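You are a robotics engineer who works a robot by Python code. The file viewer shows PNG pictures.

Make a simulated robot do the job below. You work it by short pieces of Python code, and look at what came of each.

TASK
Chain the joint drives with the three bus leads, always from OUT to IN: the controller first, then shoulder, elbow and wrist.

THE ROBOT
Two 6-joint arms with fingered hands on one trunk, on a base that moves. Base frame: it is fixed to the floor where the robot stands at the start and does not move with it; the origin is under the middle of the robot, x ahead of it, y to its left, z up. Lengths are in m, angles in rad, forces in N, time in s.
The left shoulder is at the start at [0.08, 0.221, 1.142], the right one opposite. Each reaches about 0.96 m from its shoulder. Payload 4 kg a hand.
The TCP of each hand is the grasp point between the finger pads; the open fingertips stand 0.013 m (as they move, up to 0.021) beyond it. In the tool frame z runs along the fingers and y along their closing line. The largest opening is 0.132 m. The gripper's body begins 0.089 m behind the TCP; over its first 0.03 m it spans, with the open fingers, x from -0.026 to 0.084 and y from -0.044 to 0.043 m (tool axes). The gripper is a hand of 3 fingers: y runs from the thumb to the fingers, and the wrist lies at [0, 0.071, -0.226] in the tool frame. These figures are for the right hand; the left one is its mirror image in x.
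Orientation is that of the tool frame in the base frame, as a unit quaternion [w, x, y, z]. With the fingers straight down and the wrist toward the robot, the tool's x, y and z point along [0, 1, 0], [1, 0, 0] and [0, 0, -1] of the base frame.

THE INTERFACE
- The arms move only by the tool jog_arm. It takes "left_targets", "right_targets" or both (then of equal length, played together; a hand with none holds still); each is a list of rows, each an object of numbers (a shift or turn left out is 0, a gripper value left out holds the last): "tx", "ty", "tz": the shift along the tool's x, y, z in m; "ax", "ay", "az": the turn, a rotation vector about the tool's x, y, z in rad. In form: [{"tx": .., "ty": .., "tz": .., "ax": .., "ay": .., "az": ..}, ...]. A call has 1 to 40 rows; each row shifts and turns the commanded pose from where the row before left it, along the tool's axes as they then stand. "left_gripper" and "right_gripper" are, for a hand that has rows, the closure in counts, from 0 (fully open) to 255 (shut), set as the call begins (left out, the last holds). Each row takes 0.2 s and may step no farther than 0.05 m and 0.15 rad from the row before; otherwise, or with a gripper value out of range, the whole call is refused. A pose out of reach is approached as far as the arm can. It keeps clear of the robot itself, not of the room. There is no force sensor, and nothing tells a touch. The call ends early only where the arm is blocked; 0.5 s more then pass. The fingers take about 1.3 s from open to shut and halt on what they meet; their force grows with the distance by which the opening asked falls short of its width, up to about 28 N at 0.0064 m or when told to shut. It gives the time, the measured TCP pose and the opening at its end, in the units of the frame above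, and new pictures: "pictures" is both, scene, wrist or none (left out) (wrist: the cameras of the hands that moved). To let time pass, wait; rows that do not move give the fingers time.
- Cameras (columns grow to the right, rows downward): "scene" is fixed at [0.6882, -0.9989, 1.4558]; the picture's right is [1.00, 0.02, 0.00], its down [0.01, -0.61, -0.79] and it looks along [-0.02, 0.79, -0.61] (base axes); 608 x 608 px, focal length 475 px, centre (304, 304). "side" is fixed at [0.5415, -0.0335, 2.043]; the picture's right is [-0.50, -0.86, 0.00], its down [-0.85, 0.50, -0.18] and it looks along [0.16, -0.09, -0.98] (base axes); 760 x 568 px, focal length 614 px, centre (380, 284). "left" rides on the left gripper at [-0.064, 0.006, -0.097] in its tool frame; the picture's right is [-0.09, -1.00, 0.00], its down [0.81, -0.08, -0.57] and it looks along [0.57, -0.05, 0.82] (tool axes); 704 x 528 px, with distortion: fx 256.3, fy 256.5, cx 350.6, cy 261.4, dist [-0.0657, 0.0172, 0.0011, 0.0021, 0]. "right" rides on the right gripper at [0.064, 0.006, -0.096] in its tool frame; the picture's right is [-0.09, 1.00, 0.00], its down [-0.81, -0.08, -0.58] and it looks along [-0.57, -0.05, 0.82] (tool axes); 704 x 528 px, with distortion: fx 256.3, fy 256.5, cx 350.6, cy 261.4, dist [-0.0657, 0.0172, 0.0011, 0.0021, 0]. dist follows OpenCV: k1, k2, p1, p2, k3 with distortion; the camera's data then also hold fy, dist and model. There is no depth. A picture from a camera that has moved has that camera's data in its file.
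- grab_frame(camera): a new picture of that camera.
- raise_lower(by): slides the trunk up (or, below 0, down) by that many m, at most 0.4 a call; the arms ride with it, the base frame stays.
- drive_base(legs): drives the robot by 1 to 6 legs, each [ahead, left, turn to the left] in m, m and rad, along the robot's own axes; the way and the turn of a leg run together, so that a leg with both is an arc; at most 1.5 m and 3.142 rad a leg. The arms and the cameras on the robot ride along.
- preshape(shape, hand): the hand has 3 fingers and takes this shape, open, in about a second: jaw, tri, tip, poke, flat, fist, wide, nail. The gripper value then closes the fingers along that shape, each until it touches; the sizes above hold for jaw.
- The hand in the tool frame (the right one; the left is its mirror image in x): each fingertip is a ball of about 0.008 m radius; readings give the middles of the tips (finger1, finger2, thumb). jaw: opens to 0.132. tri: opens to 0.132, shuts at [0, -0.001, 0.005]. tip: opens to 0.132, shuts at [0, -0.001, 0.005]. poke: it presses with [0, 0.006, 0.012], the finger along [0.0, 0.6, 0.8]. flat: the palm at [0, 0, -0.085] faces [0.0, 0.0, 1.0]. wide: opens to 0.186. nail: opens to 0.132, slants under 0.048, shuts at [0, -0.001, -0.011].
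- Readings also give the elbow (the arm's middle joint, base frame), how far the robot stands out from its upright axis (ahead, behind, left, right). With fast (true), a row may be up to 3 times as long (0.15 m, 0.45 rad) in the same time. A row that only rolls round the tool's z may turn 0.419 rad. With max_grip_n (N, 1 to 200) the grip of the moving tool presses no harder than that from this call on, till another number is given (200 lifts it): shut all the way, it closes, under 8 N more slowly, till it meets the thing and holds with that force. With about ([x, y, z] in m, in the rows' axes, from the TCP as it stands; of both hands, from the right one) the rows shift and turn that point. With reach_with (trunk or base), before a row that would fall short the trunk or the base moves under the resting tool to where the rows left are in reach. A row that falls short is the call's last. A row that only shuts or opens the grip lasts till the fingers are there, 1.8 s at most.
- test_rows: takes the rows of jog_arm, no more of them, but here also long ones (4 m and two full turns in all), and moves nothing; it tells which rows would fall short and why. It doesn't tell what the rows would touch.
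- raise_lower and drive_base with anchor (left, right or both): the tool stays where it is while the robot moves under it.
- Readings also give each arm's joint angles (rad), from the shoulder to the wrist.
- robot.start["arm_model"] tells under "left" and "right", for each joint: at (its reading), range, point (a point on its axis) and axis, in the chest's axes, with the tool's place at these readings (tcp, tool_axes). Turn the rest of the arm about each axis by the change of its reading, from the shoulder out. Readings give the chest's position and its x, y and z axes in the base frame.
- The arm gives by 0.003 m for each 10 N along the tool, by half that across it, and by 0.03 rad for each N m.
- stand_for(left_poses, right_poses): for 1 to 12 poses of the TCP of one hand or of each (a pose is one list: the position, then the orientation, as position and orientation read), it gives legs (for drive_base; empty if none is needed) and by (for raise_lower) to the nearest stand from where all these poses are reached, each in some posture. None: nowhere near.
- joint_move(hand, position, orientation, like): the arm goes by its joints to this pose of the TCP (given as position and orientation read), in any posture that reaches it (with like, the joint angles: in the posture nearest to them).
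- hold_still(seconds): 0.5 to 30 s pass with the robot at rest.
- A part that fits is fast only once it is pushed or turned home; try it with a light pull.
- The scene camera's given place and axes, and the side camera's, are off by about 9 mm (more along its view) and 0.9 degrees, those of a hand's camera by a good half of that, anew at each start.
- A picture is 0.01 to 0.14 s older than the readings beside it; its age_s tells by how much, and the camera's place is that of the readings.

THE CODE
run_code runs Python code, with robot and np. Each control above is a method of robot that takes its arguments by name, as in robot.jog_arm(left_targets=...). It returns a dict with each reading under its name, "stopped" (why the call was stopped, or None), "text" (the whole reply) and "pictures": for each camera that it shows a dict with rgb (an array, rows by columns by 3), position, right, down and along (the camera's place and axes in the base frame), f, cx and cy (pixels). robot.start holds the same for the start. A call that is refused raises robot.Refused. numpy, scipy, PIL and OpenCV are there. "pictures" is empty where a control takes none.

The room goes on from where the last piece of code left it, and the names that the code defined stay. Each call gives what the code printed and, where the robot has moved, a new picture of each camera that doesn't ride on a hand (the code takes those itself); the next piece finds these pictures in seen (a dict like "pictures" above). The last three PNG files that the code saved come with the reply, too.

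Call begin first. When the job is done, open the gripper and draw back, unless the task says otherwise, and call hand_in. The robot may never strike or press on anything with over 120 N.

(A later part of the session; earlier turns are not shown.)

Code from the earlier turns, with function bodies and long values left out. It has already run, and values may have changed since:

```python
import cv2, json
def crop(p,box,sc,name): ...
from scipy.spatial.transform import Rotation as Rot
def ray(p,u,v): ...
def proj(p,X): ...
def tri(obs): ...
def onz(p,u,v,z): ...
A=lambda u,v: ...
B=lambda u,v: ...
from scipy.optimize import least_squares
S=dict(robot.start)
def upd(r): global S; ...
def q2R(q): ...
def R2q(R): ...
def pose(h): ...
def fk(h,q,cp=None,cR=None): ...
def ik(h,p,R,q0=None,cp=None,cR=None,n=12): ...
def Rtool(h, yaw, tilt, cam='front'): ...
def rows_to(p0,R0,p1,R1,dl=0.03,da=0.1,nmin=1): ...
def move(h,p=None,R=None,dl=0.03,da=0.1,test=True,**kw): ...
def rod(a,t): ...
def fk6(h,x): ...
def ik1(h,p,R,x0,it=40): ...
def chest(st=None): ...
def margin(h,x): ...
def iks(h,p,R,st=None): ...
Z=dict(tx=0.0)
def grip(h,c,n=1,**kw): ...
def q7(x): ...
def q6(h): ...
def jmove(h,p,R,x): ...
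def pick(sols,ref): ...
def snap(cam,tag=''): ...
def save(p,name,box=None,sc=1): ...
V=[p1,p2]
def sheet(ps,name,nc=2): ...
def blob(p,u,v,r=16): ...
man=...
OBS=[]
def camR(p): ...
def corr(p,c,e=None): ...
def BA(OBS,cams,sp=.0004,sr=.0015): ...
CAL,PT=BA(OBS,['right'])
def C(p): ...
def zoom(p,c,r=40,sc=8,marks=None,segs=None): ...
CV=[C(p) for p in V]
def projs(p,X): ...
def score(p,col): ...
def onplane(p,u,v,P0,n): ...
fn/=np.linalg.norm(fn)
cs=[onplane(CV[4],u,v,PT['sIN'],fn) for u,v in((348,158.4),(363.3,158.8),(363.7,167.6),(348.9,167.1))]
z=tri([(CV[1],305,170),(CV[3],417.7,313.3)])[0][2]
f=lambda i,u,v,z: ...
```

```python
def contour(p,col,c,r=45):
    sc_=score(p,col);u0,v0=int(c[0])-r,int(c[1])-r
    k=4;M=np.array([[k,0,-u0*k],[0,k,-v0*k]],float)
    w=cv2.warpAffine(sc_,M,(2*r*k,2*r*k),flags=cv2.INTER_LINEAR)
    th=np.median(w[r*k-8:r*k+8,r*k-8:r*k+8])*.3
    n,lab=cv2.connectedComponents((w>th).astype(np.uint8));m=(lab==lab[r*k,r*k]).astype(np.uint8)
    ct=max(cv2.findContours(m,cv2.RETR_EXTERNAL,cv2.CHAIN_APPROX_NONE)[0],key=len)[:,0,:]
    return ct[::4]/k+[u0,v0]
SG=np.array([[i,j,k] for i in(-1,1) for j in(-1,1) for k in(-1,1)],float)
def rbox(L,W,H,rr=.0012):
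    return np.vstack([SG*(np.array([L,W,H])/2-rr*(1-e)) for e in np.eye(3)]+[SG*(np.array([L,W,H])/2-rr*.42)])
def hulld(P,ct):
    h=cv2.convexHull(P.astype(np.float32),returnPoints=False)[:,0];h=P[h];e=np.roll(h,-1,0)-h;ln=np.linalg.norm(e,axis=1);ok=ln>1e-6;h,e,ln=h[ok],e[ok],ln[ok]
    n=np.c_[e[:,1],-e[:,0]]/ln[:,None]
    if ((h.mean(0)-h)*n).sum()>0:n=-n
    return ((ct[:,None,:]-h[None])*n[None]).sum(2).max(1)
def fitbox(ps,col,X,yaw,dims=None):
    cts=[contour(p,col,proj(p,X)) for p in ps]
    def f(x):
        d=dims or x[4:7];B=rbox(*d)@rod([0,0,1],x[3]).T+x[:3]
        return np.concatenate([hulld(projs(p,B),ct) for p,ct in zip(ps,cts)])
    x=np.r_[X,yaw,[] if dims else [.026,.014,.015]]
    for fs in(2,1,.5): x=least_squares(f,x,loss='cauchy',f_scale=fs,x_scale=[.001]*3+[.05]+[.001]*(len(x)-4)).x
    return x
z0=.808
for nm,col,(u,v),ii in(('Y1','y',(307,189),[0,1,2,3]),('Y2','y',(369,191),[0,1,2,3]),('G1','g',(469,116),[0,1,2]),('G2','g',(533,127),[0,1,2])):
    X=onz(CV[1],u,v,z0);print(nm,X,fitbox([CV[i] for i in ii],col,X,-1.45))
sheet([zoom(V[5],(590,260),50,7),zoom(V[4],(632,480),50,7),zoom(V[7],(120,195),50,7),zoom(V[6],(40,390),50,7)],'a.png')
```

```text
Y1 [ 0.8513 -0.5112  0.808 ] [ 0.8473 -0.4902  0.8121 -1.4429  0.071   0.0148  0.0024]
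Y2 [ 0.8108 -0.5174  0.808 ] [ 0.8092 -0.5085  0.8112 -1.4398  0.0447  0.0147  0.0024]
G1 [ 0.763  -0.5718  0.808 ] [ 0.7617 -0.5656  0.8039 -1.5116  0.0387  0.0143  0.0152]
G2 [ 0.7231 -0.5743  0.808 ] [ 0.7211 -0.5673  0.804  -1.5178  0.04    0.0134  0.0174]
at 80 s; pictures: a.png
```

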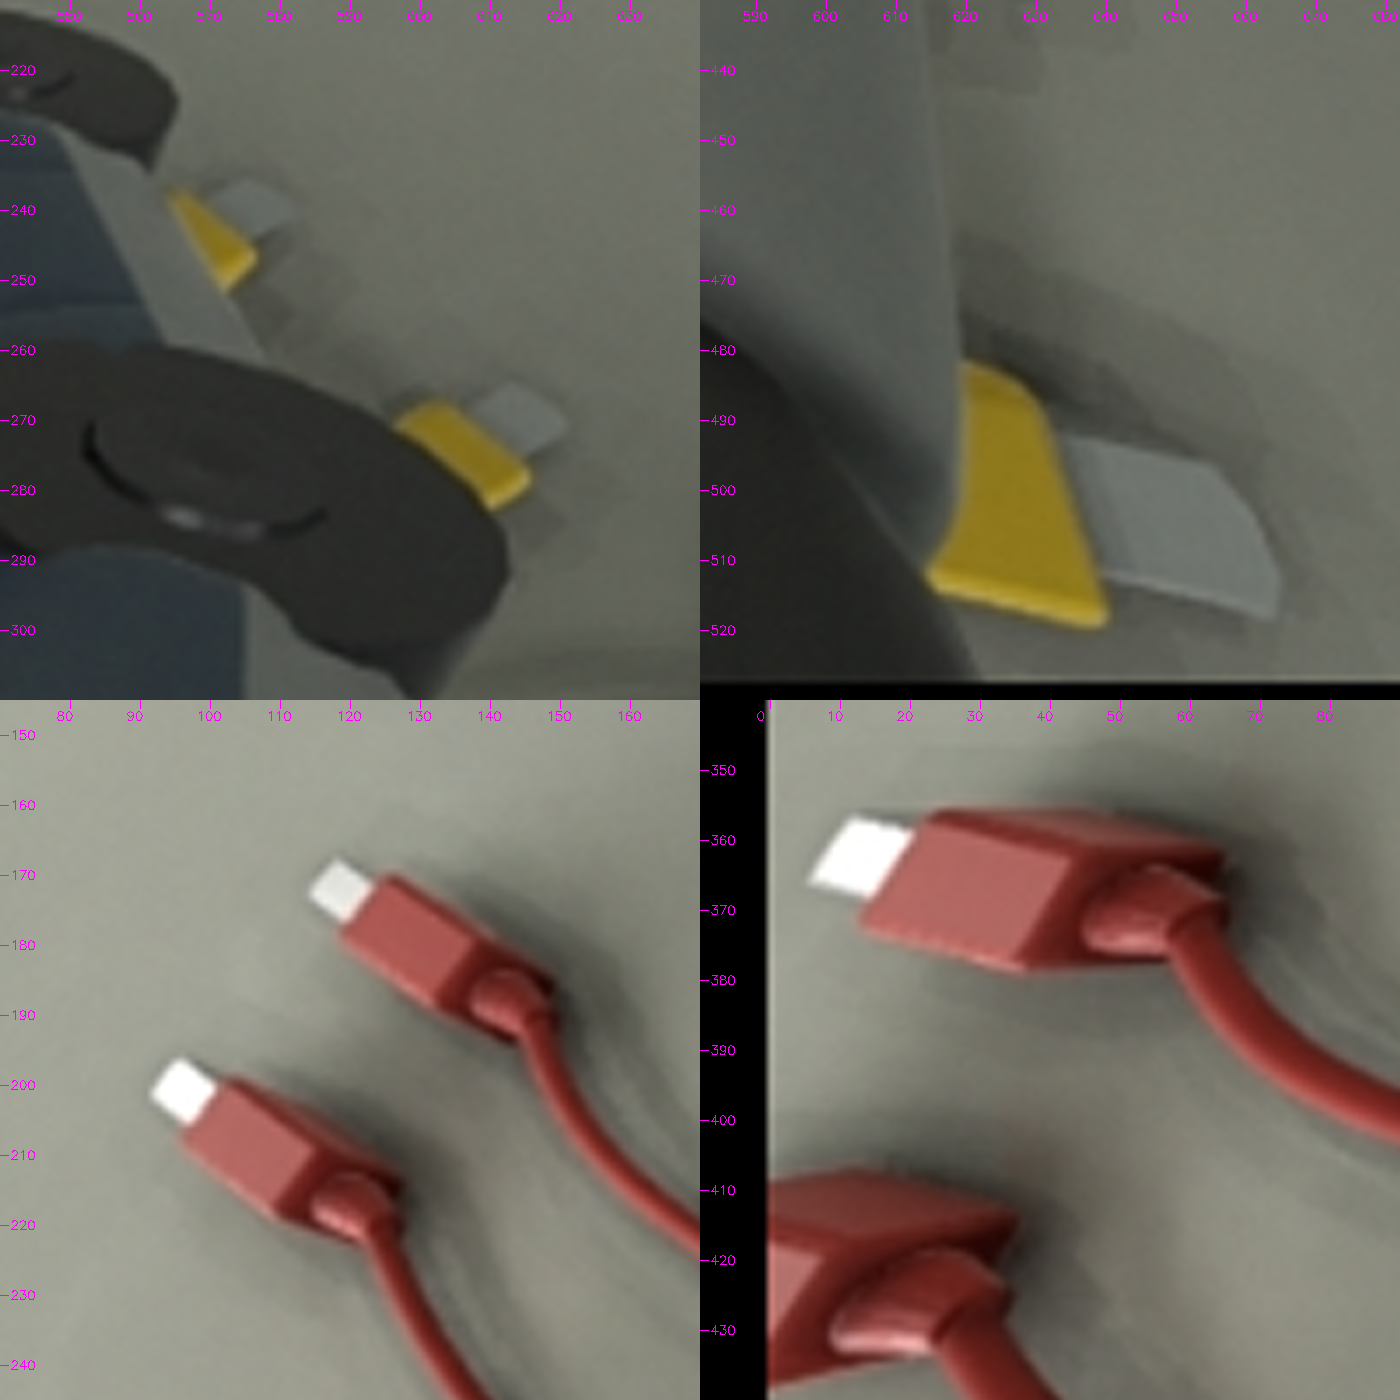

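```python
for z in(.8152,):
    P=onz(CV[1],521.5,149.5,z)
    print([(dz,proj(CV[1],P-[0,0,dz]).round(1)) for dz in(.012,.014,.016,.018,.02)])
    P=onz(CV[1],542,100,z-.003)
    print([(dz,proj(CV[1],P-[0,0,dz]).round(1)) for dz in(.008,.01,.012,.014)])
vs=[([.80,-.62,.845],-1.3,-0.05),([.70,-.62,.85],-1.3,0.0)]
for p,y,t in vs: print(np.round(iks('right',p,Rtool('right',y,t)),2).tolist())
move('right',[.80,-.62,.90],Rtool('right',-1.3,-.1))
move('right',[.80,-.62,.84]);upd(robot.hold_still(seconds=.5))
p3=snap('right');save(p3,'a.png',sc=2)
sheet([zoom(p3,proj(C(p3),X),30,10) for X in([.851,-.525,.808],[.811,-.53,.808],[.763,-.585,.808],[.723,-.585,.808])],'b.png')
```

```text
[(0.012, array([510.8, 147.4])), (0.014, array([509.1, 147. ])), (0.016, array([507.5, 146.7])), (0.018, array([505.9, 146.4])), (0.02, array([504.4, 146.1]))]
[(0.008, array([533.2, 100.8])), (0.01, array([531.2, 101. ])), (0.012, array([529.2, 101.2])), (0.014, array([527.2, 101.4]))]
[[0.56, 0.38, 1.33, -2.59, 1.28, -0.86], [0.56, 0.38, 1.33, 0.55, -1.28, 2.28]]
[[0.67, 0.14, 1.69, -2.59, 1.4, -0.92], [0.67, 0.14, 1.69, 0.55, -1.4, 2.22]]
right at [ 0.8016 -0.6203  0.8954] err [ 0.0016 -0.0003 -0.0046] rot err 0.0044 q [0.585, 0.417, 0.0, 1.433, 0.574, -1.431, 2.365] w 0.1315
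right at [ 0.7959 -0.6198  0.8417] err [-0.0041  0.0002  0.0017] rot err 0.0033 q [0.585, 0.387, 0.0, 1.318, 0.59, -1.311, 2.281] w 0.1315
at 85 s; pictures: scene, side, a.png, b.png
```

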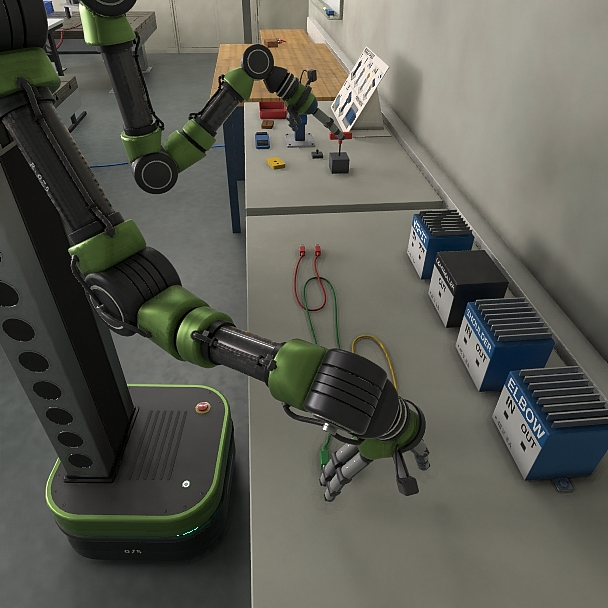

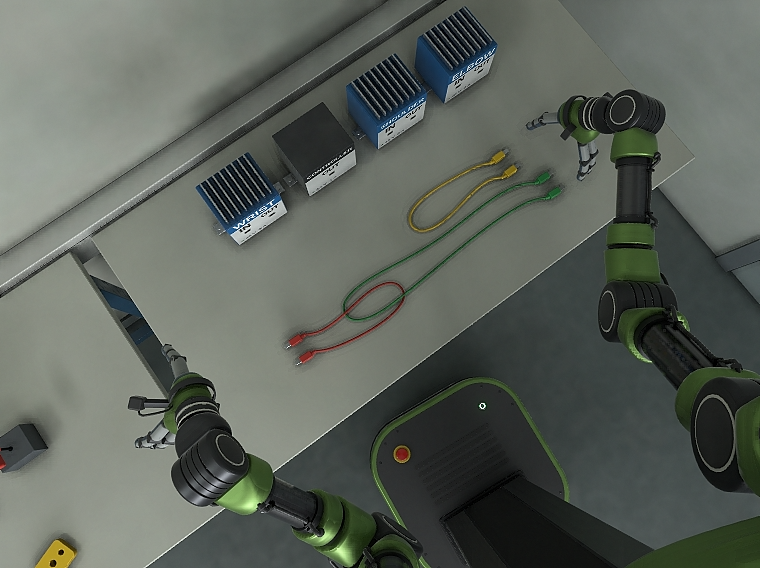

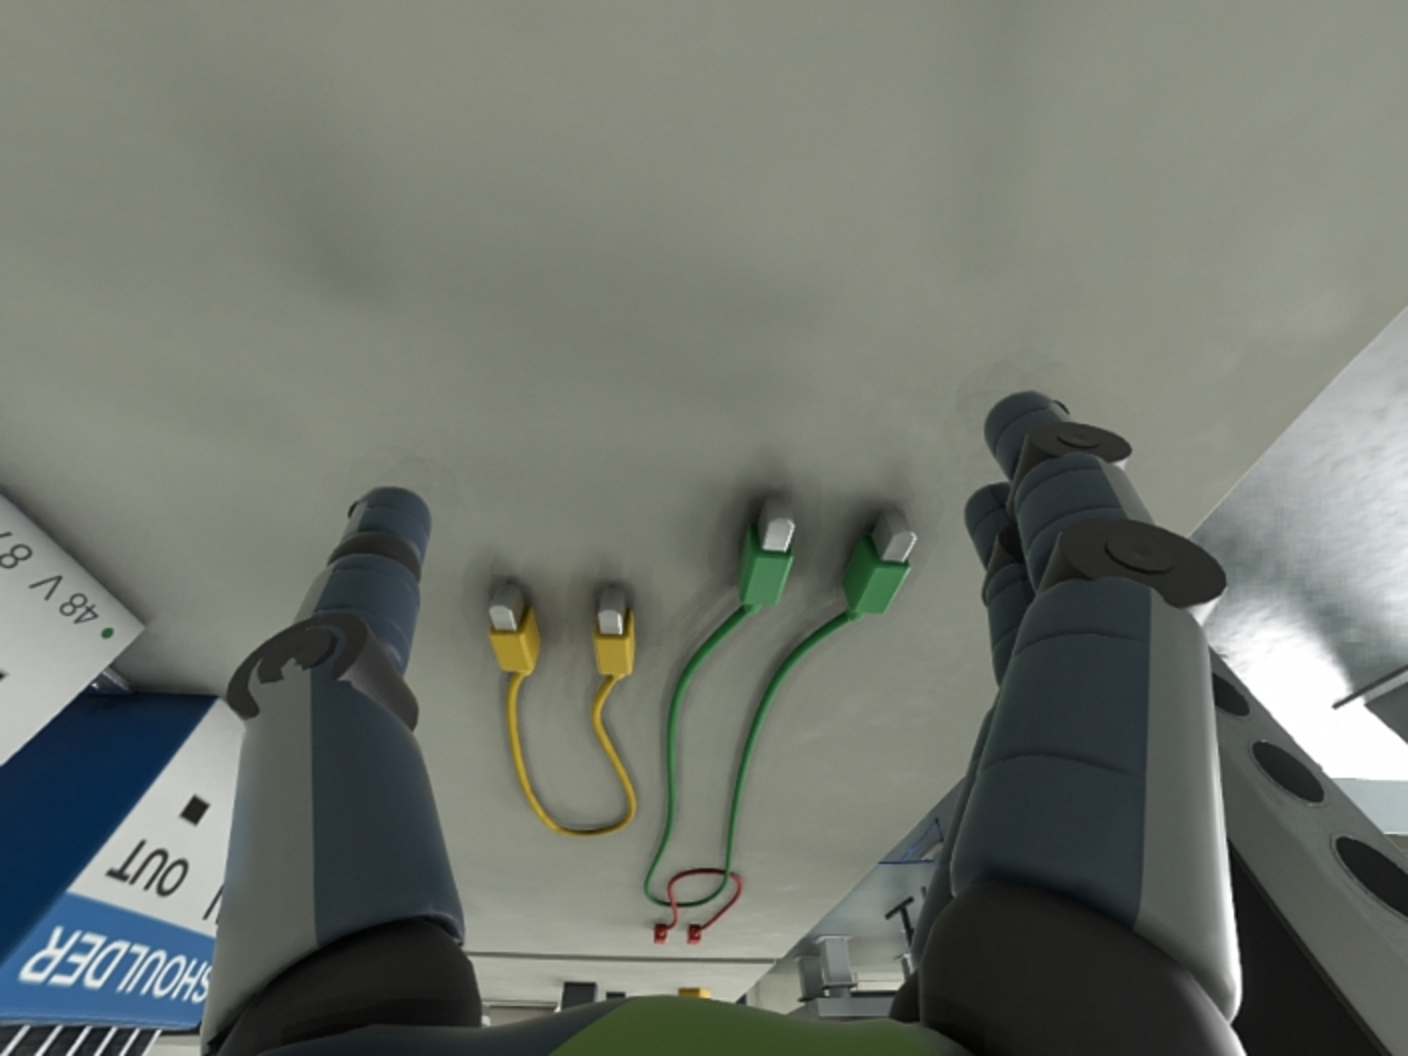

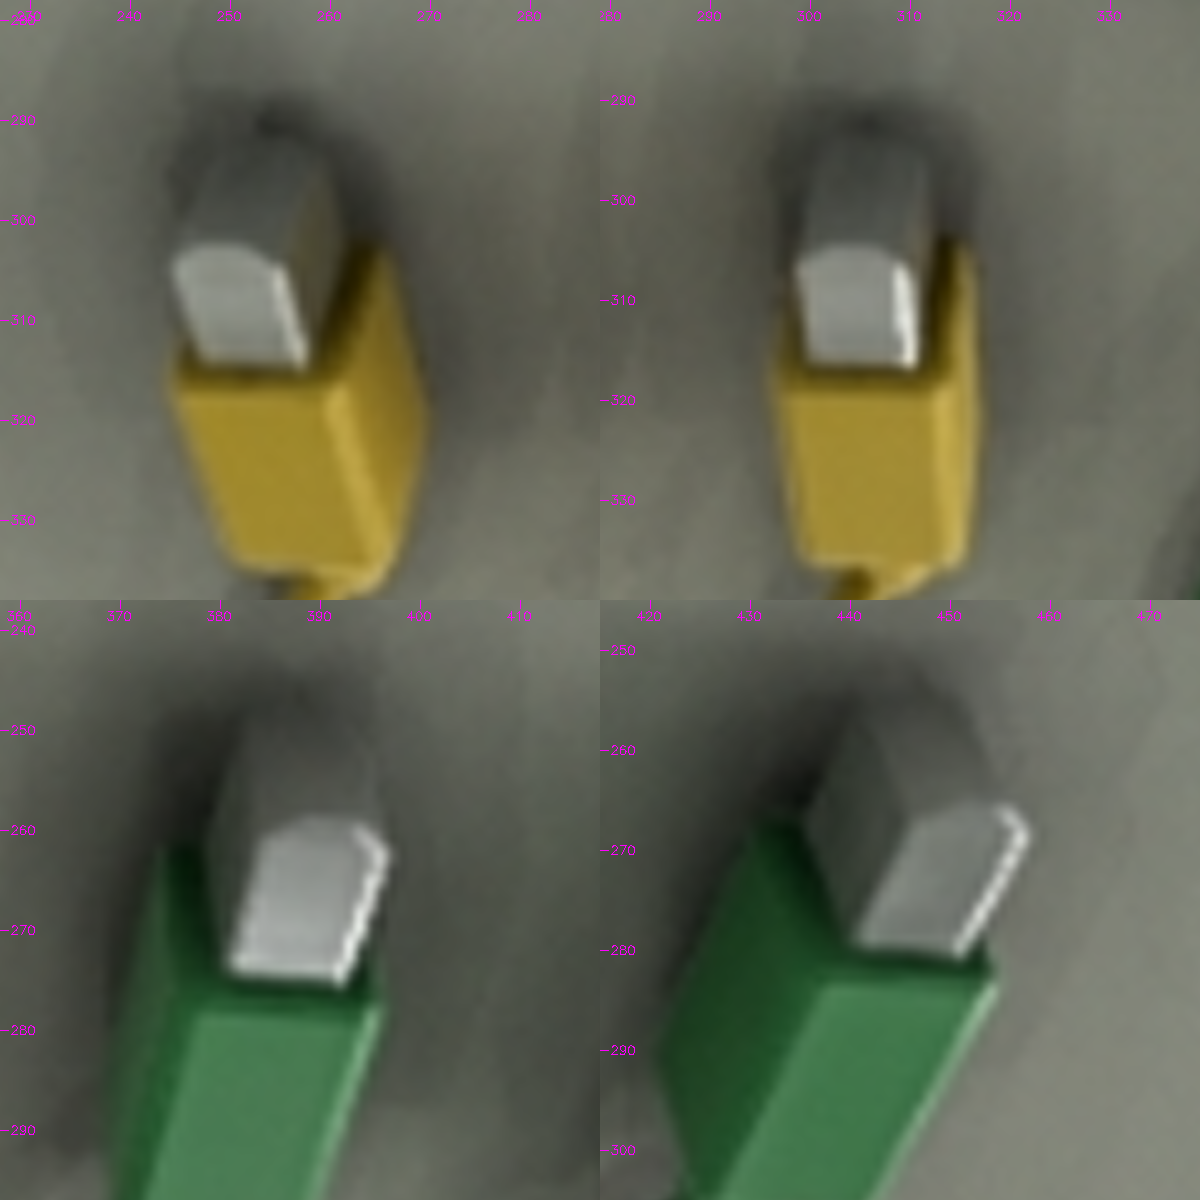

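```python
from scipy.ndimage import map_coordinates,gaussian_filter
def inhull(P,pts,m=0): return hulld(P,pts)<m
def plug_parts(d):
    L,W,H=d
    wide_y=W>H
    nose=SG*([.0072,.0062,.0043] if wide_y else [.0072,.0043,.0062])+[L/2+.0072,0,0]
    a=np.linspace(0,6.28,12,endpoint=False);ring=np.c_[0*a,np.cos(a),np.sin(a)]
    boot=np.vstack([ring*.0048+[-L/2,0,0],ring*.004+[-L/2-.012,0,0]])
    return nose,boot
def edge_pts(p,col,X,R,d,rng=4,occ=None):
    P=projs(p,rbox(*d)@R.T+X);h=P[cv2.convexHull(P.astype(np.float32),returnPoints=False)[:,0]]
    c=h.mean(0);e=np.roll(h,-1,0)-h;ln=np.linalg.norm(e,axis=1);cum=np.r_[0,np.cumsum(ln)]
    ss=np.arange(0,cum[-1],1.);i=np.searchsorted(cum,ss,'right')-1;pts=h[i]+e[i]*((ss-cum[i])/ln[i])[:,None]
    n=np.c_[e[i,1],-e[i,0]]/ln[i,None];n*=np.sign(((pts-c)*n).sum(1))[:,None]
    nose,boot=plug_parts(d);ok=~inhull(projs(p,boot@R.T+X),pts,1.5)
    if (p['position']-X)@R[:,0]>d[0]/2: ok&=~inhull(projs(p,nose@R.T+X),pts,1.5)
    if occ is not None:
        for o in occ: ok&=~inhull(o,pts,1.5)
    pts,n=pts[ok],n[ok];sc_=gaussian_filter(score(p,col),.5);t=np.arange(-rng-2,rng+2.01,.25)
    Q=pts[:,None]+n[:,None]*t[None,:,None];pr=map_coordinates(sc_,[Q[...,1],Q[...,0]],order=3,mode='nearest')
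    out=[]
    for k in range(len(pts)):
        y=pr[k];lo=np.percentile(y,10);hi=y.max()
        if hi-lo<8: continue
        idx=np.nonzero((y[:-1]>=lo+.3*(hi-lo))&(y[1:]<lo+.3*(hi-lo)))[0]
        if not len(idx): continue
        j=idx[np.argmin(np.abs(t[idx]))];g=-np.gradient(y);a,b=max(j-7,0),min(j+5,len(y));w=np.clip(g[a:b]-.4*g[a:b].max(),0,None)
        if w.sum()<=0: continue
        out.append(pts[k]+n[k]*(w@t[a:b])/w.sum())
    return np.array(out).reshape(-1,2)
def fitplug(ps,col,X,R,d,free='xyz,yaw',occ=None,rngs=(6,4,2,2),verbose=True,prior=None):
    X=np.array(X,float);d=np.array(d,float)
    mask=np.array([k in free for k in('x','y,' if 0 else 'x','z','roll','pitch','yaw','dim','dim','dim')])
    for rng in rngs:
        E=[edge_pts(p,col,X,R,d,rng,occ[i] if occ else None) for i,p in enumerate(ps)]
        def un(x):
            v=np.zeros(9);v[mask]=x;Rn=rod([0,0,1],v[5])@R@rod([1,0,0],v[3]);lat=np.cross([0,0,1],Rn[:,0]);lat/=np.linalg.norm(lat)
            return X+v[:3],rod(lat,v[4])@Rn,d+v[6:]
        def f(x):
            Xn,Rn,dn=un(x);B=rbox(*dn)@Rn.T+Xn
            return np.concatenate([hulld(projs(p,B),e) for p,e in zip(ps,E) if len(e)]+([prior(Xn,Rn)] if prior else []))
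        r=least_squares(f,np.zeros(mask.sum()),loss='cauchy',f_scale=max(.4,rng/4),x_scale=np.array([.001]*3+[.05]*3+[.001]*3)[mask],diff_step=None)
        X,R,d=un(r.x)
    if verbose: print('X',X,'ypr',Rot.from_matrix(R).as_euler('ZYX'),'d',d,'n',len(r.fun),'med %.2f'%np.median(np.abs(r.fun)))
    return X,R,d
EDG=[(i,j) for i in range(8) for j in range(i) if np.abs(SG[i]-SG[j]).sum()==2]
def wire(p,X,R,d):
    P=projs(p,SG*np.array(d)/2@R.T+X);N=projs(p,plug_parts(d)[0]@R.T+X)
    return [(P[i],P[j]) for i,j in EDG]+[(N[i],N[j]) for i,j in EDG]
Rz=lambda a:rod([0,0,1],a)
CV.append(C(p3));PL={}
for nm,col,X,yaw,ii in(('Y1','y',[.8508,-.5125,.807],-1.45,[0,1,2,3,9]),('Y2','y',[.8105,-.5175,.807],-1.45,[0,1,2,3,9]),('G1','g',[.763,-.5718,.807],-1.51,[0,1,2,9]),('G2','g',[.7225,-.574,.807],-1.51,[0,1,2,9])):
    PL[nm]=fitplug([CV[i] for i in ii],col,X,Rz(yaw),[.026,.014,.0165],'xyz,yaw,dim')
sheet([zoom(CV[i],proj(CV[i],PL[n][0]),40,6,segs=wire(CV[i],*PL[n])) for n in('Y1','G2') for i in(1,2,9)],'a.png',3)
```

```text
X [ 0.8501 -0.5126  0.8106] ypr [-1.4454  0.      0.    ] d [0.0237 0.0133 0.0152] n 343 med 0.44
X [ 0.8107 -0.5179  0.8097] ypr [-1.4462  0.      0.    ] d [0.0237 0.0137 0.0146] n 358 med 0.37
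X [ 0.7627 -0.5716  0.8042] ypr [-1.5181  0.      0.    ] d [0.0262 0.014  0.0164] n 364 med 0.23
X [ 0.7222 -0.5739  0.8049] ypr [-1.5186  0.      0.    ] d [0.0261 0.0131 0.0176] n 375 med 0.21
at 85 s; pictures: a.png
```

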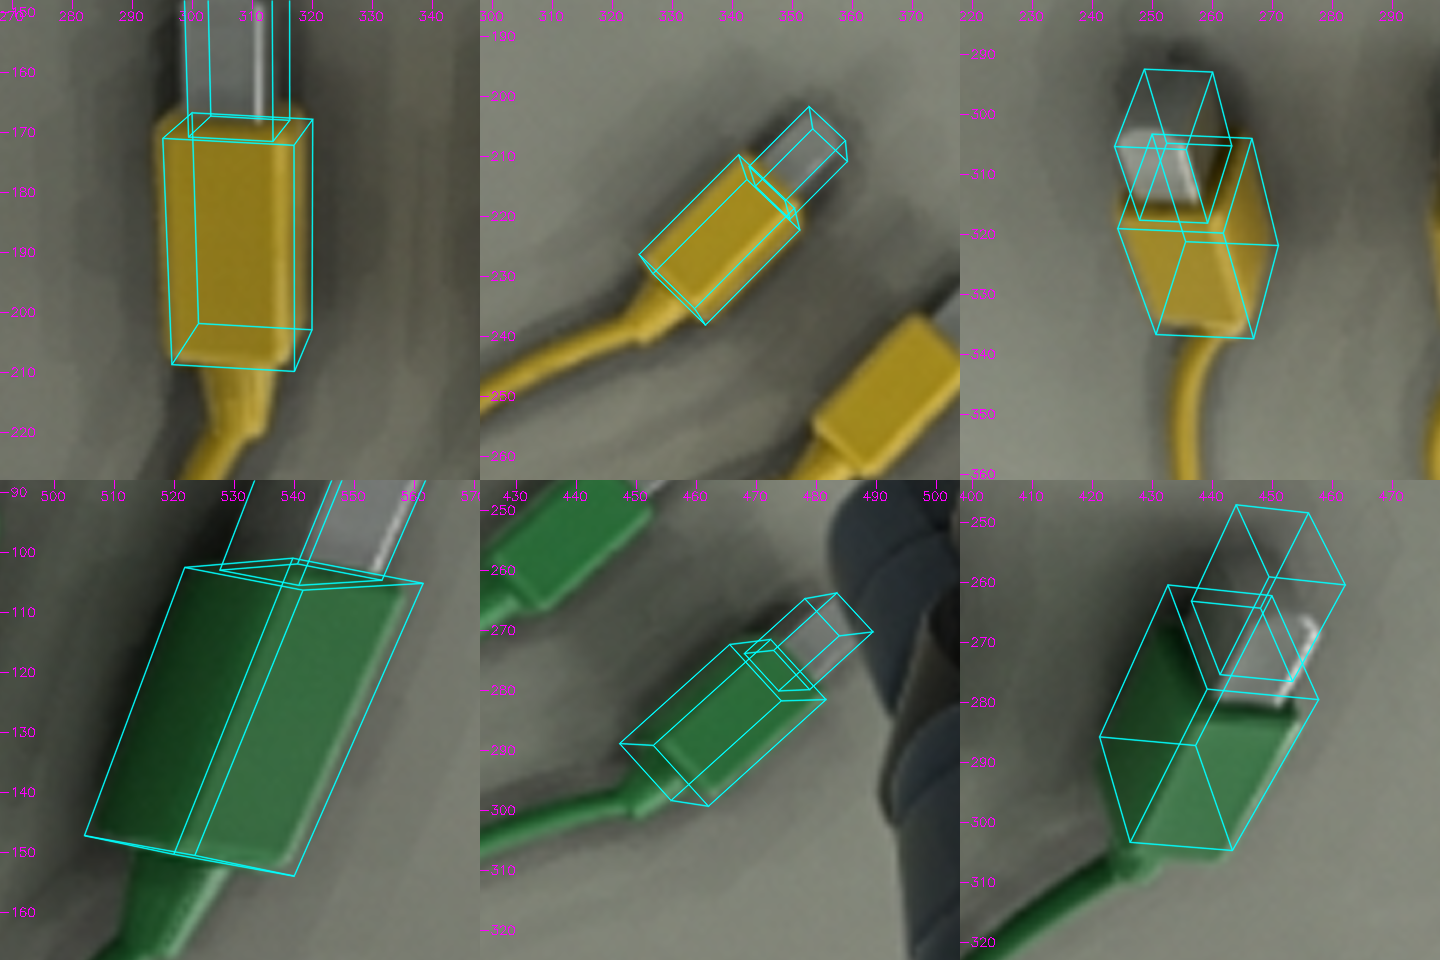

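```python
def jog(h,dp=(0,0,0),dr=(0,0,0),n=1,hold=0,**kw):
    p0,R0=pose(h);R1=cv2.Rodrigues(np.array(dr,float))[0]@R0
    rows=rows_to(p0,R0,p0+np.array(dp,float),R1,nmin=n)+[Z]*hold
    return upd(robot.jog_arm(**{h+'_targets':rows},**kw))
move('right',[.80,-.60,.89]);move('right',[.82,-.52,.86],Rtool('right',-1.4,0.1))
upd(robot.hold_still(seconds=1))
a=snap('right');p00=pose('right')[0];R00=pose('right')[1]
ca=C(a);Xs=[];st=[]
cmd=np.zeros(3)
seq=[(0,0,0)]+[(.001,0,0)]*3+[(-.001,0,0)]*3+[(0,.001,0)]*3+[(0,-.001,0)]*3+[(0,0,-.001)]*3+[(0,0,.001)]*3
for dp in seq:
    jog('right',dp,hold=1);cmd+=dp;b=snap('right');pp,RR=pose('right')
    q=dict(ca);q['rgb']=b['rgb']
    Xs=[fitplug([q],col,PL[n][0]+[0,0,0],PL[n][1],[.026,.014,.0168],'xyz,yaw',verbose=False,rngs=(6,3,2))[0] for n,col in(('Y1','y'),('Y2','y'),('G1','g'))]
    st.append(np.mean(Xs,0))
    print((cmd*1000).round(1),'read',((pp-p00)*1000).round(1),(Rot.from_matrix(RR@R00.T).as_rotvec()*1000).round(1),'cam',(-(st[-1]-st[0])*1000).round(2),S['t'])
print(Xs)
```

```text
right at [ 0.8    -0.6012  0.8904] err [ 0.     -0.0012  0.0004] rot err 0.0000 q [0.552, 0.384, 0.0, 1.466, 0.56, -1.412, 2.391] w 0.1315
right at [ 0.8225 -0.5189  0.8609] err [0.0025 0.0011 0.0009] rot err 0.0032 q [0.297, 0.25, 0.0, 1.574, 0.244, -1.159, 2.621] w 0.1315
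[0. 0. 0.] read [0.1 0.  0.1] [0. 0. 0.] cam [-0. -0. -0.] 88.3
[1. 0. 0.] read [ 0.  -0.1  1.4] [0. 0. 0.] cam [0.59 0.09 0.08] 88.9
[2. 0. 0.] read [ 1.7 -0.2  0.6] [0. 0. 0.] cam [1.59 0.79 0.1 ] 89.3
[3. 0. 0.] read [3.5 2.  0.5] [0. 0. 0.] cam [2.4  1.54 0.47] 89.9
[2. 0. 0.] read [3.8 2.1 0. ] [0. 0. 0.] cam [2.95 1.76 0.3 ] 90.5
[1. 0. 0.] read [2.1 1.6 1. ] [0. 0. 0.] cam [ 2.    1.7  -0.04] 90.9
[0. 0. 0.] read [0.7 1.9 1.4] [0. 0. 0.] cam [1.16 2.41 0.09] 91.5
[0. 1. 0.] read [-0.4  3.3  0.6] [0. 0. 0.] cam [0.58 3.02 0.25] 92.0
[0. 2. 0.] read [0.5 3.5 0.5] [0. 0. 0.] cam [ 0.43  3.98 -0.07] 92.5
[0. 3. 0.] read [0.5 3.8 0.3] [0. 0. 0.] cam [ 0.29  4.54 -0.57] 93.1
[0. 2. 0.] read [0.3 3.6 0.6] [0. 0. 0.] cam [ 0.13  4.77 -0.07] 93.7
[0. 1. 0.] read [1.2 3.1 0.6] [0. 0. 0.] cam [ 0.09  2.75 -0.74] 94.4
[0. 0. 0.] read [0.9 1.8 1. ] [0. 0. 0.] cam [ 0.07  1.7  -0.13] 94.9
[ 0.  0. -1.] read [ 0.   0.4 -0.6] [0. 0. 0.] cam [ 0.04  1.03 -0.41] 95.4
[ 0.  0. -2.] read [ 0.6  0.6 -1.2] [0. 0. 0.] cam [ 0.02  0.87 -1.75] 96.1
[ 0.  0. -3.] read [-1.   1.4 -2.3] [0. 0. 0.] cam [-0.05  0.81 -2.68] 96.5
[ 0.  0. -2.] read [-1.1  1.4 -2.5] [0. 0. 0.] cam [-0.14  0.7  -2.95] 97.0
[ 0.  0. -1.] read [-0.5  1.1  0.9] [0. 0. 0.] cam [-0.2   1.34 -1.26] 97.6
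[0. 0. 0.] read [ 0.1  1.4 -0.1] [0. 0. 0.] cam [0.5  1.62 0.03] 98.0
[array([ 0.852 , -0.5111,  0.8024]), array([ 0.8111, -0.5186,  0.8071]), array([ 0.7622, -0.5723,  0.8047])]
at 98 s; pictures: scene, side
```

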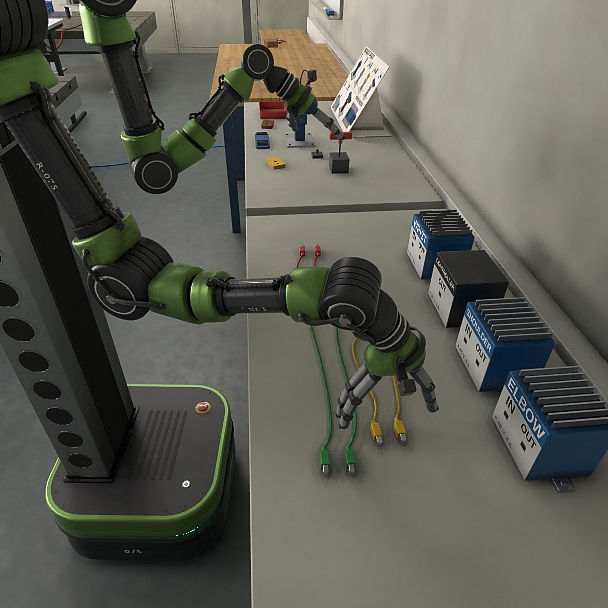

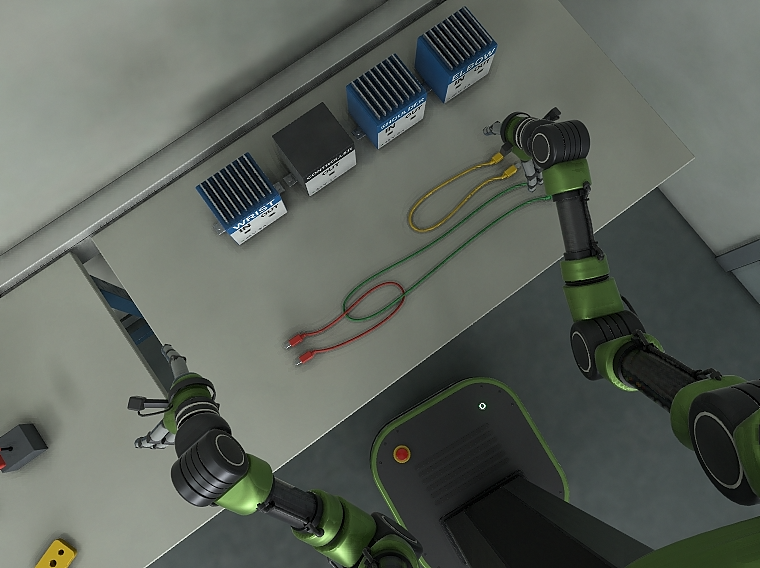

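```python
def tips(h):
    p,R=pose(h);return np.array(S[h+'_fingertips'])@R.T+p
def Rroll(h,yaw,tilt,cam,roll):
    d=np.array([np.cos(yaw),np.sin(yaw),0]);return rod(d,roll)@Rtool(h,yaw,tilt,cam)
TH=np.array([0,-.075,.004])
for ro in(.25,-.25):
    R=Rroll('right',-1.445,0.1,'front',ro);print(ro,R@TH,iks('right',np.array([.9,-.52,.83])-R@TH,R))
ro=.25 if (Rroll('right',-1.445,0.1,'front',.25)@TH)[2]<-.01 else -.25
R=Rroll('right',-1.445,0.1,'front',ro)
move('right',np.array([.90,-.52,.85])-R@TH,R)
move('right',np.array([.90,-.52,.815])-R@TH,R,dl=.01)
upd(robot.hold_still(seconds=.5));z0=pose('right')[0][2]
for i in range(1,15):
    jog('right',(0,0,-.001),hold=2);pp=pose('right')[0]
    print(i,'lag %.1f'%((pp[2]-z0)*1000+i),tips('right')[2],S['right_fingertips'][2])
    if (pp[2]-z0)*1000+i>3 or abs(S['right_fingertips'][2][1]+.075)>.003: break
save(snap('right'),'a.png')
jog('right',(0,0,.03));
```

```text
0.25 [0.0731 0.0088 0.0147] [array([ 0.3554,  0.1317,  1.5212, -2.6957,  0.7885, -0.6758]), array([ 0.3556,  0.1317,  1.5213,  0.4462, -0.7886,  2.4656])]
-0.25 [ 0.0712  0.0086 -0.0224] [array([ 0.2575,  0.4283,  1.3138,  0.0936, -1.2954,  2.7079])]
right at [ 0.829  -0.5296  0.8732] err [ 0.0002 -0.001   0.0008] rot err 0.0091 q [0.257, 0.422, 0.0, 1.386, 0.086, -1.354, 2.717] w 0.1315
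right at [ 0.8289 -0.5279  0.8392] err [0.0001 0.0007 0.0018] rot err 0.0053 q [0.258, 0.421, 0.0, 1.288, 0.099, -1.262, 2.698] w 0.1315
1 lag -0.3 [ 0.9004 -0.5187  0.815 ] [-0.0003, -0.0752, 0.0043]
2 lag -0.0 [ 0.9008 -0.518   0.8143] [-0.0003, -0.0752, 0.0043]
3 lag -0.5 [ 0.8993 -0.5181  0.8128] [-0.0003, -0.0752, 0.0043]
4 lag -1.8 [ 0.9003 -0.5181  0.8105] [-0.0003, -0.0752, 0.0043]
5 lag -1.5 [ 0.9003 -0.5182  0.8098] [-0.0003, -0.0752, 0.0043]
6 lag -1.2 [ 0.9001 -0.5194  0.8091] [-0.0003, -0.0752, 0.0043]
7 lag -3.2 [ 0.9005 -0.5183  0.8063] [-0.0003, -0.0752, 0.0043]
8 lag -2.5 [ 0.9007 -0.5181  0.8062] [-0.0003, -0.0752, 0.0043]
9 lag -0.4 [ 0.9011 -0.5183  0.8076] [-0.0003, -0.0752, 0.0043]
10 lag 0.6 [ 0.9007 -0.5181  0.8079] [-0.0003, -0.0752, 0.0043]
11 lag 1.1 [ 0.9015 -0.518   0.8075] [-0.0003, -0.0752, 0.0043]
12 lag 2.3 [ 0.9015 -0.5181  0.808 ] [-0.0003, -0.0752, 0.0043]
13 lag 3.4 [ 0.9016 -0.5181  0.8083] [-0.0003, -0.0752, 0.0043]
at 112 s; pictures: scene, side, a.png
```

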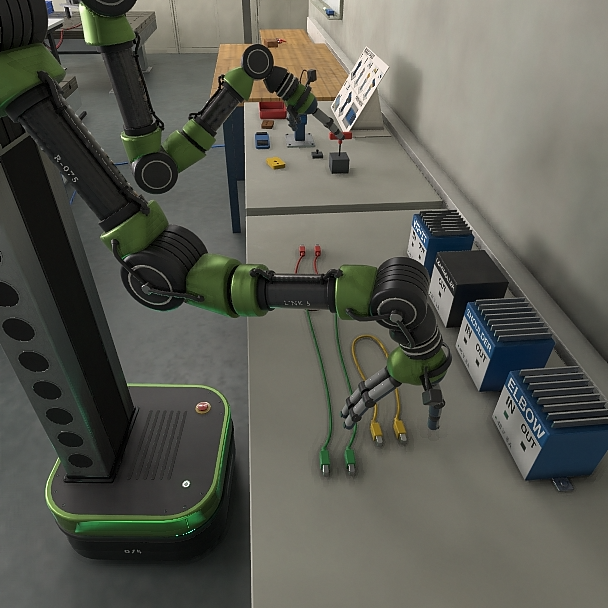

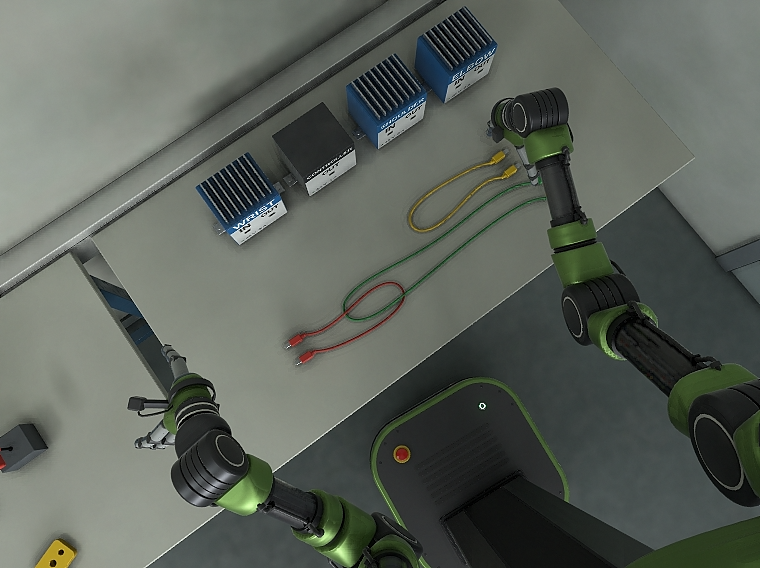

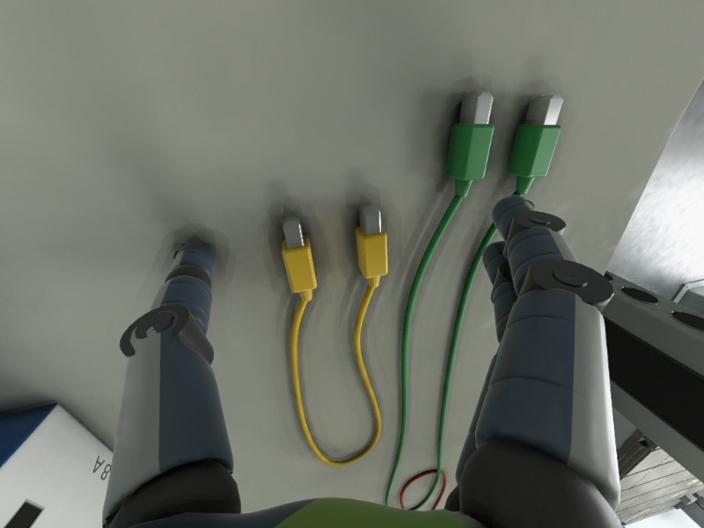

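```python
ZB=0.7997
def goto(h,p,R=None,tol=.001,it=3,dl=.02,da=.08,v=False):
    p=np.array(p,float)
    if R is None: R=pose(h)[1]
    for k in range(it):
        p0,R0=pose(h);e=np.linalg.norm(p-p0);er=np.linalg.norm(Rot.from_matrix(R0.T@R).as_rotvec())
        if k>0 and e<tol and er<.008: break
        rows=rows_to(p0,R0,p,R,dl,da)+[Z,Z]
        for i in range(0,len(rows),40):
            r=upd(robot.jog_arm(**{h+'_targets':rows[i:i+40]}))
            if r['stopped']: print(r['text']);return False
        if np.linalg.norm(pose(h)[0]-p)>.012: print('SHORT',r['text']);return False
    if v: print(h,'at',pose(h)[0],'err',pose(h)[0]-p,'q',S[h+'_joint angles'])
    return True
Y1=np.array([.8508,-.5125,ZB]);sv=np.array([np.cos(.126),np.sin(.126),0]);up=np.array([0,0,1.])
goto('right',Y1-.020*sv+.036*up-R@TH,R)
a=snap('right')
goto('right',Y1-.020*sv+.016*up-R@TH,R,dl=.005,v=True)
b=snap('right')
sheet([zoom(p,(205,250),60,6,segs=wire(C(p),Y1+.0084*up,Rz(-1.445),[.026,.014,.0168])) for p in(a,b)],'a.png')
```

```text
right at [ 0.7603 -0.5233  0.8386] err [0.0005 0.0003 0.0005] q [0.284, 0.232, 0.0, 1.564, 0.106, -1.349, 2.688]
at 116 s; pictures: scene, side, a.png
```

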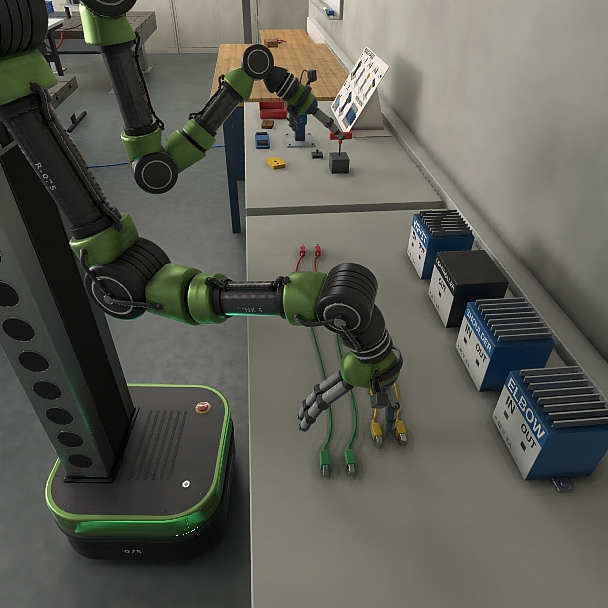

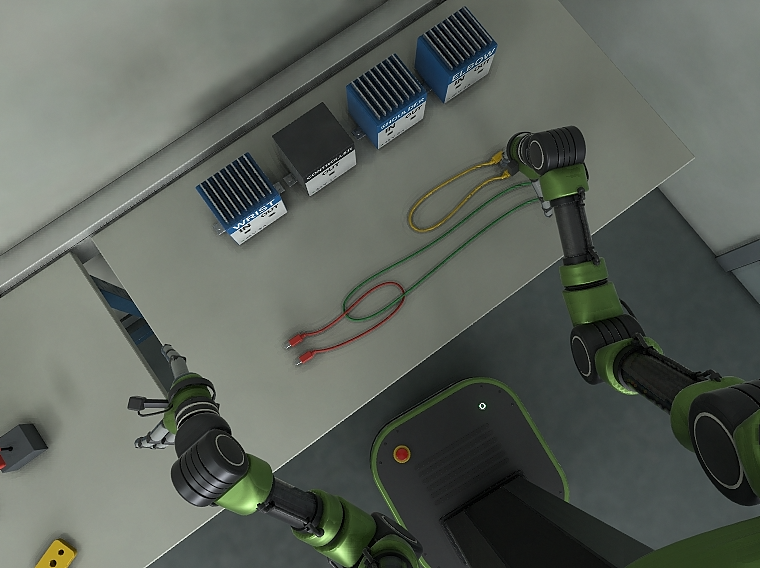

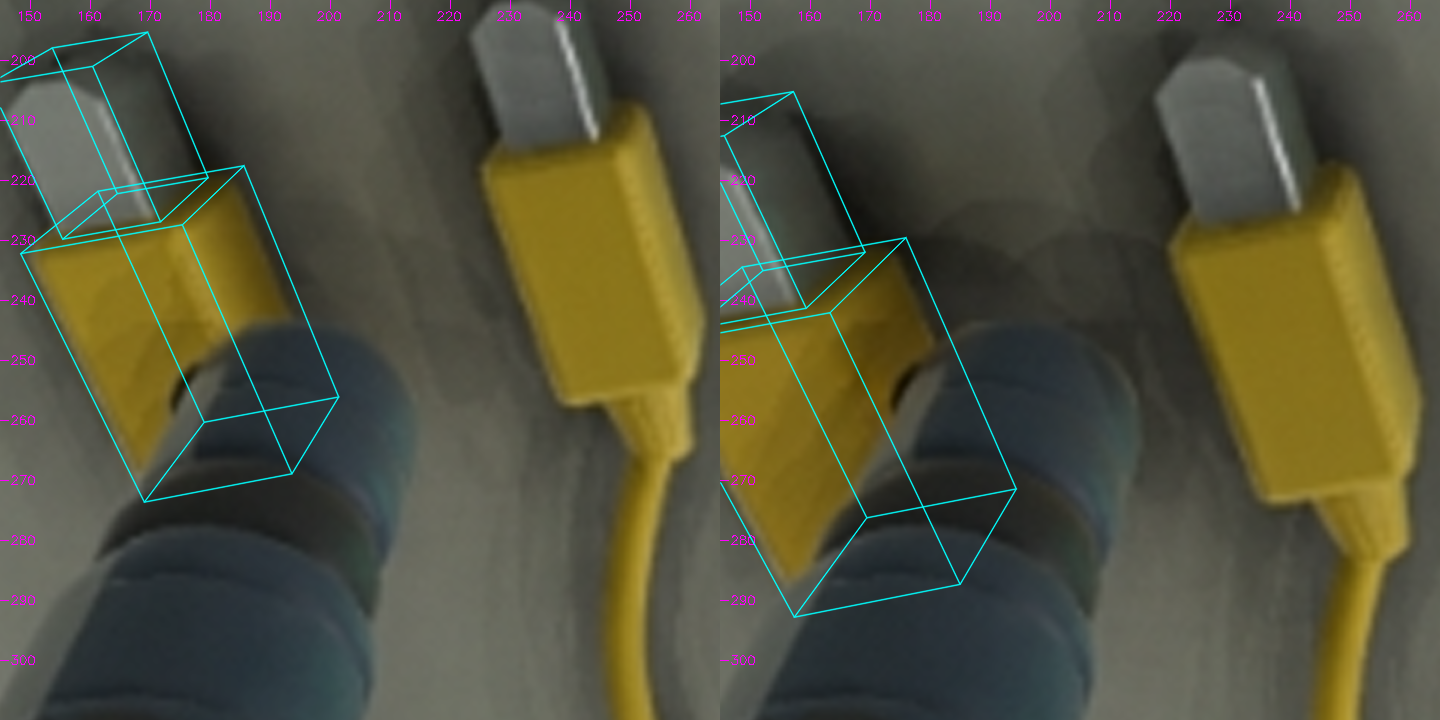

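```python
fr=[]
for ds,dz in((6,0),(4,2.5),(4,2.5),(4,2),(4,1),(4,0)):
    jog('right',ds*.001*sv+dz*.001*up,n=2,hold=2);fr.append(snap('right'))
sheet([zoom(p,(175,250),80,3) for p in fr],'a.png',3)
```

```text
at 122 s; pictures: scene, side, a.png
```

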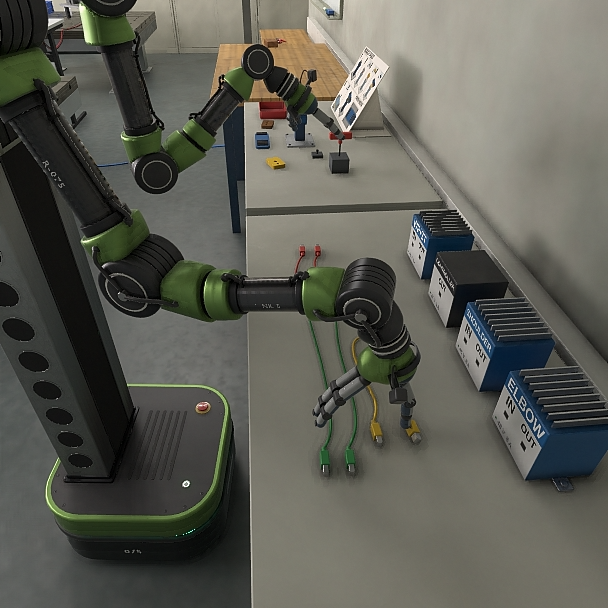

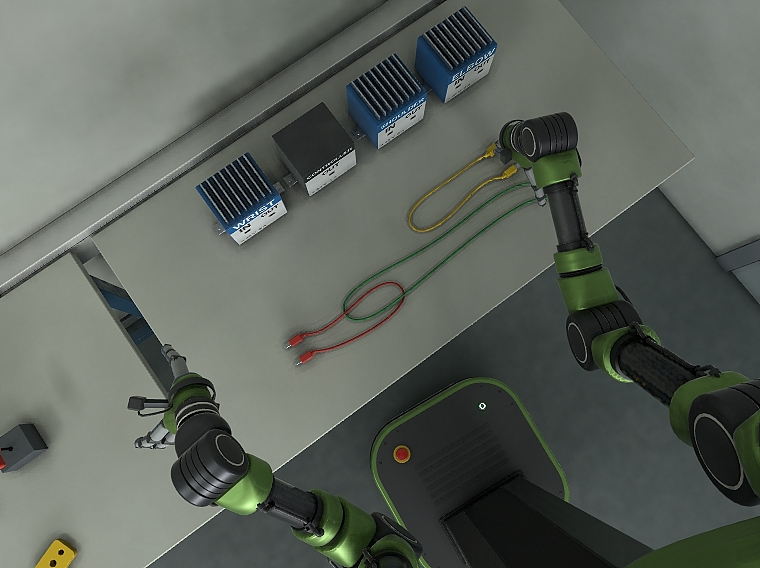

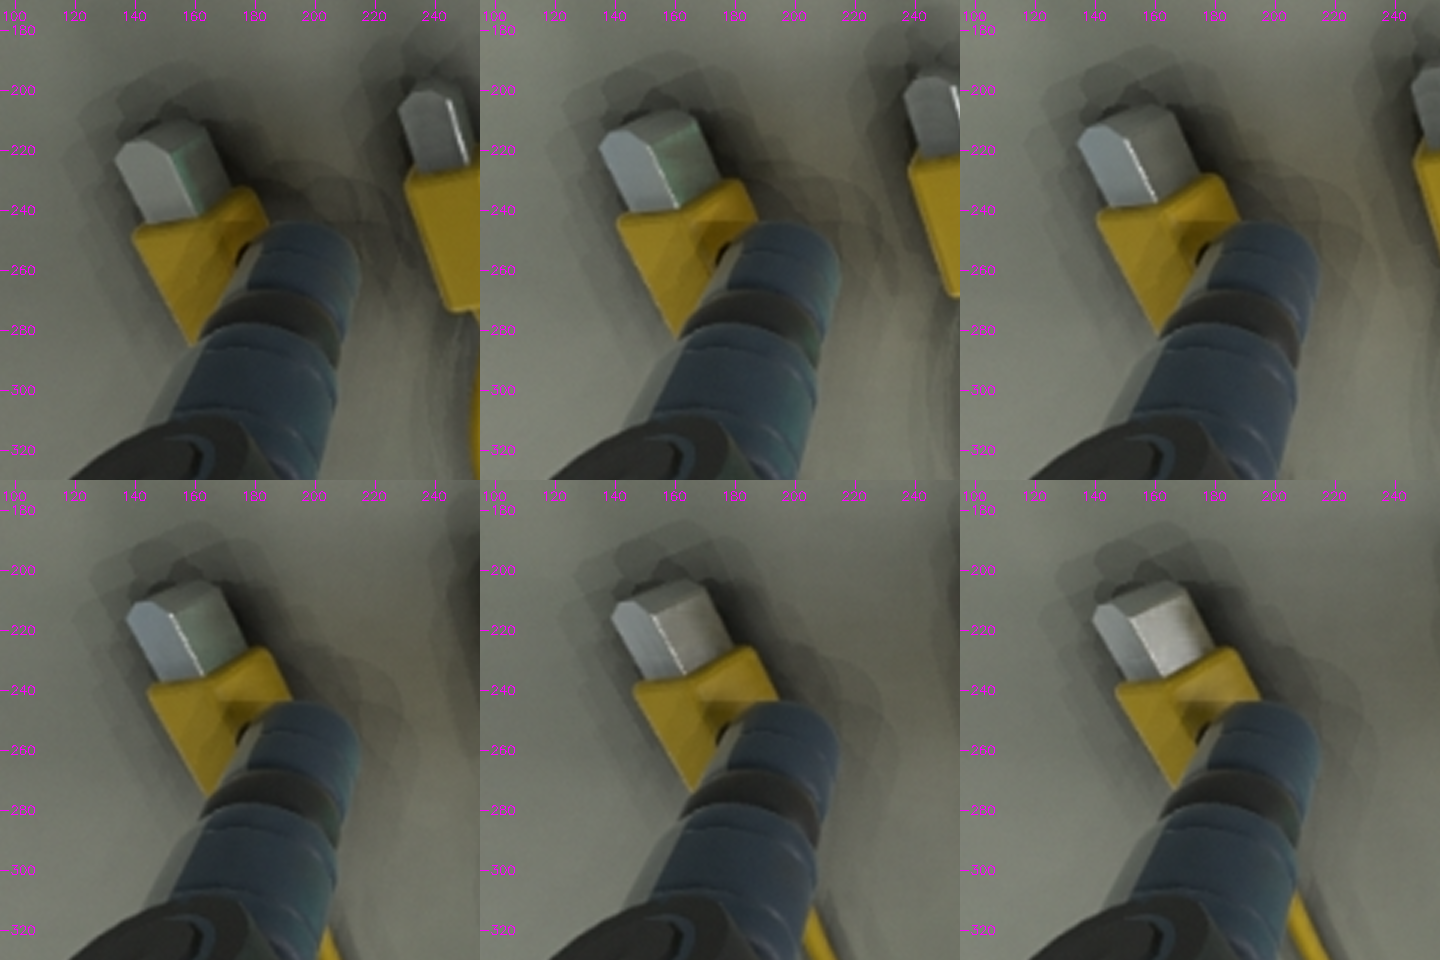

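```python
fr=[]
for ds,dz in((4,0),(4,-.5),(4,-.5),(3,-.5)):
    jog('right',ds*.001*sv+dz*.001*up,n=2,hold=2);fr.append(snap('right'));print(tips('right')[2])
sheet([zoom(p,(175,250),80,4) for p in fr],'a.png',2)
save(fr[-1],'b.png')
```

```text
[ 0.8629 -0.5113  0.8228]
[ 0.8651 -0.5106  0.8233]
[ 0.8693 -0.5115  0.8222]
[ 0.8726 -0.5092  0.8228]
at 126 s; pictures: scene, side, a.png, b.png
```

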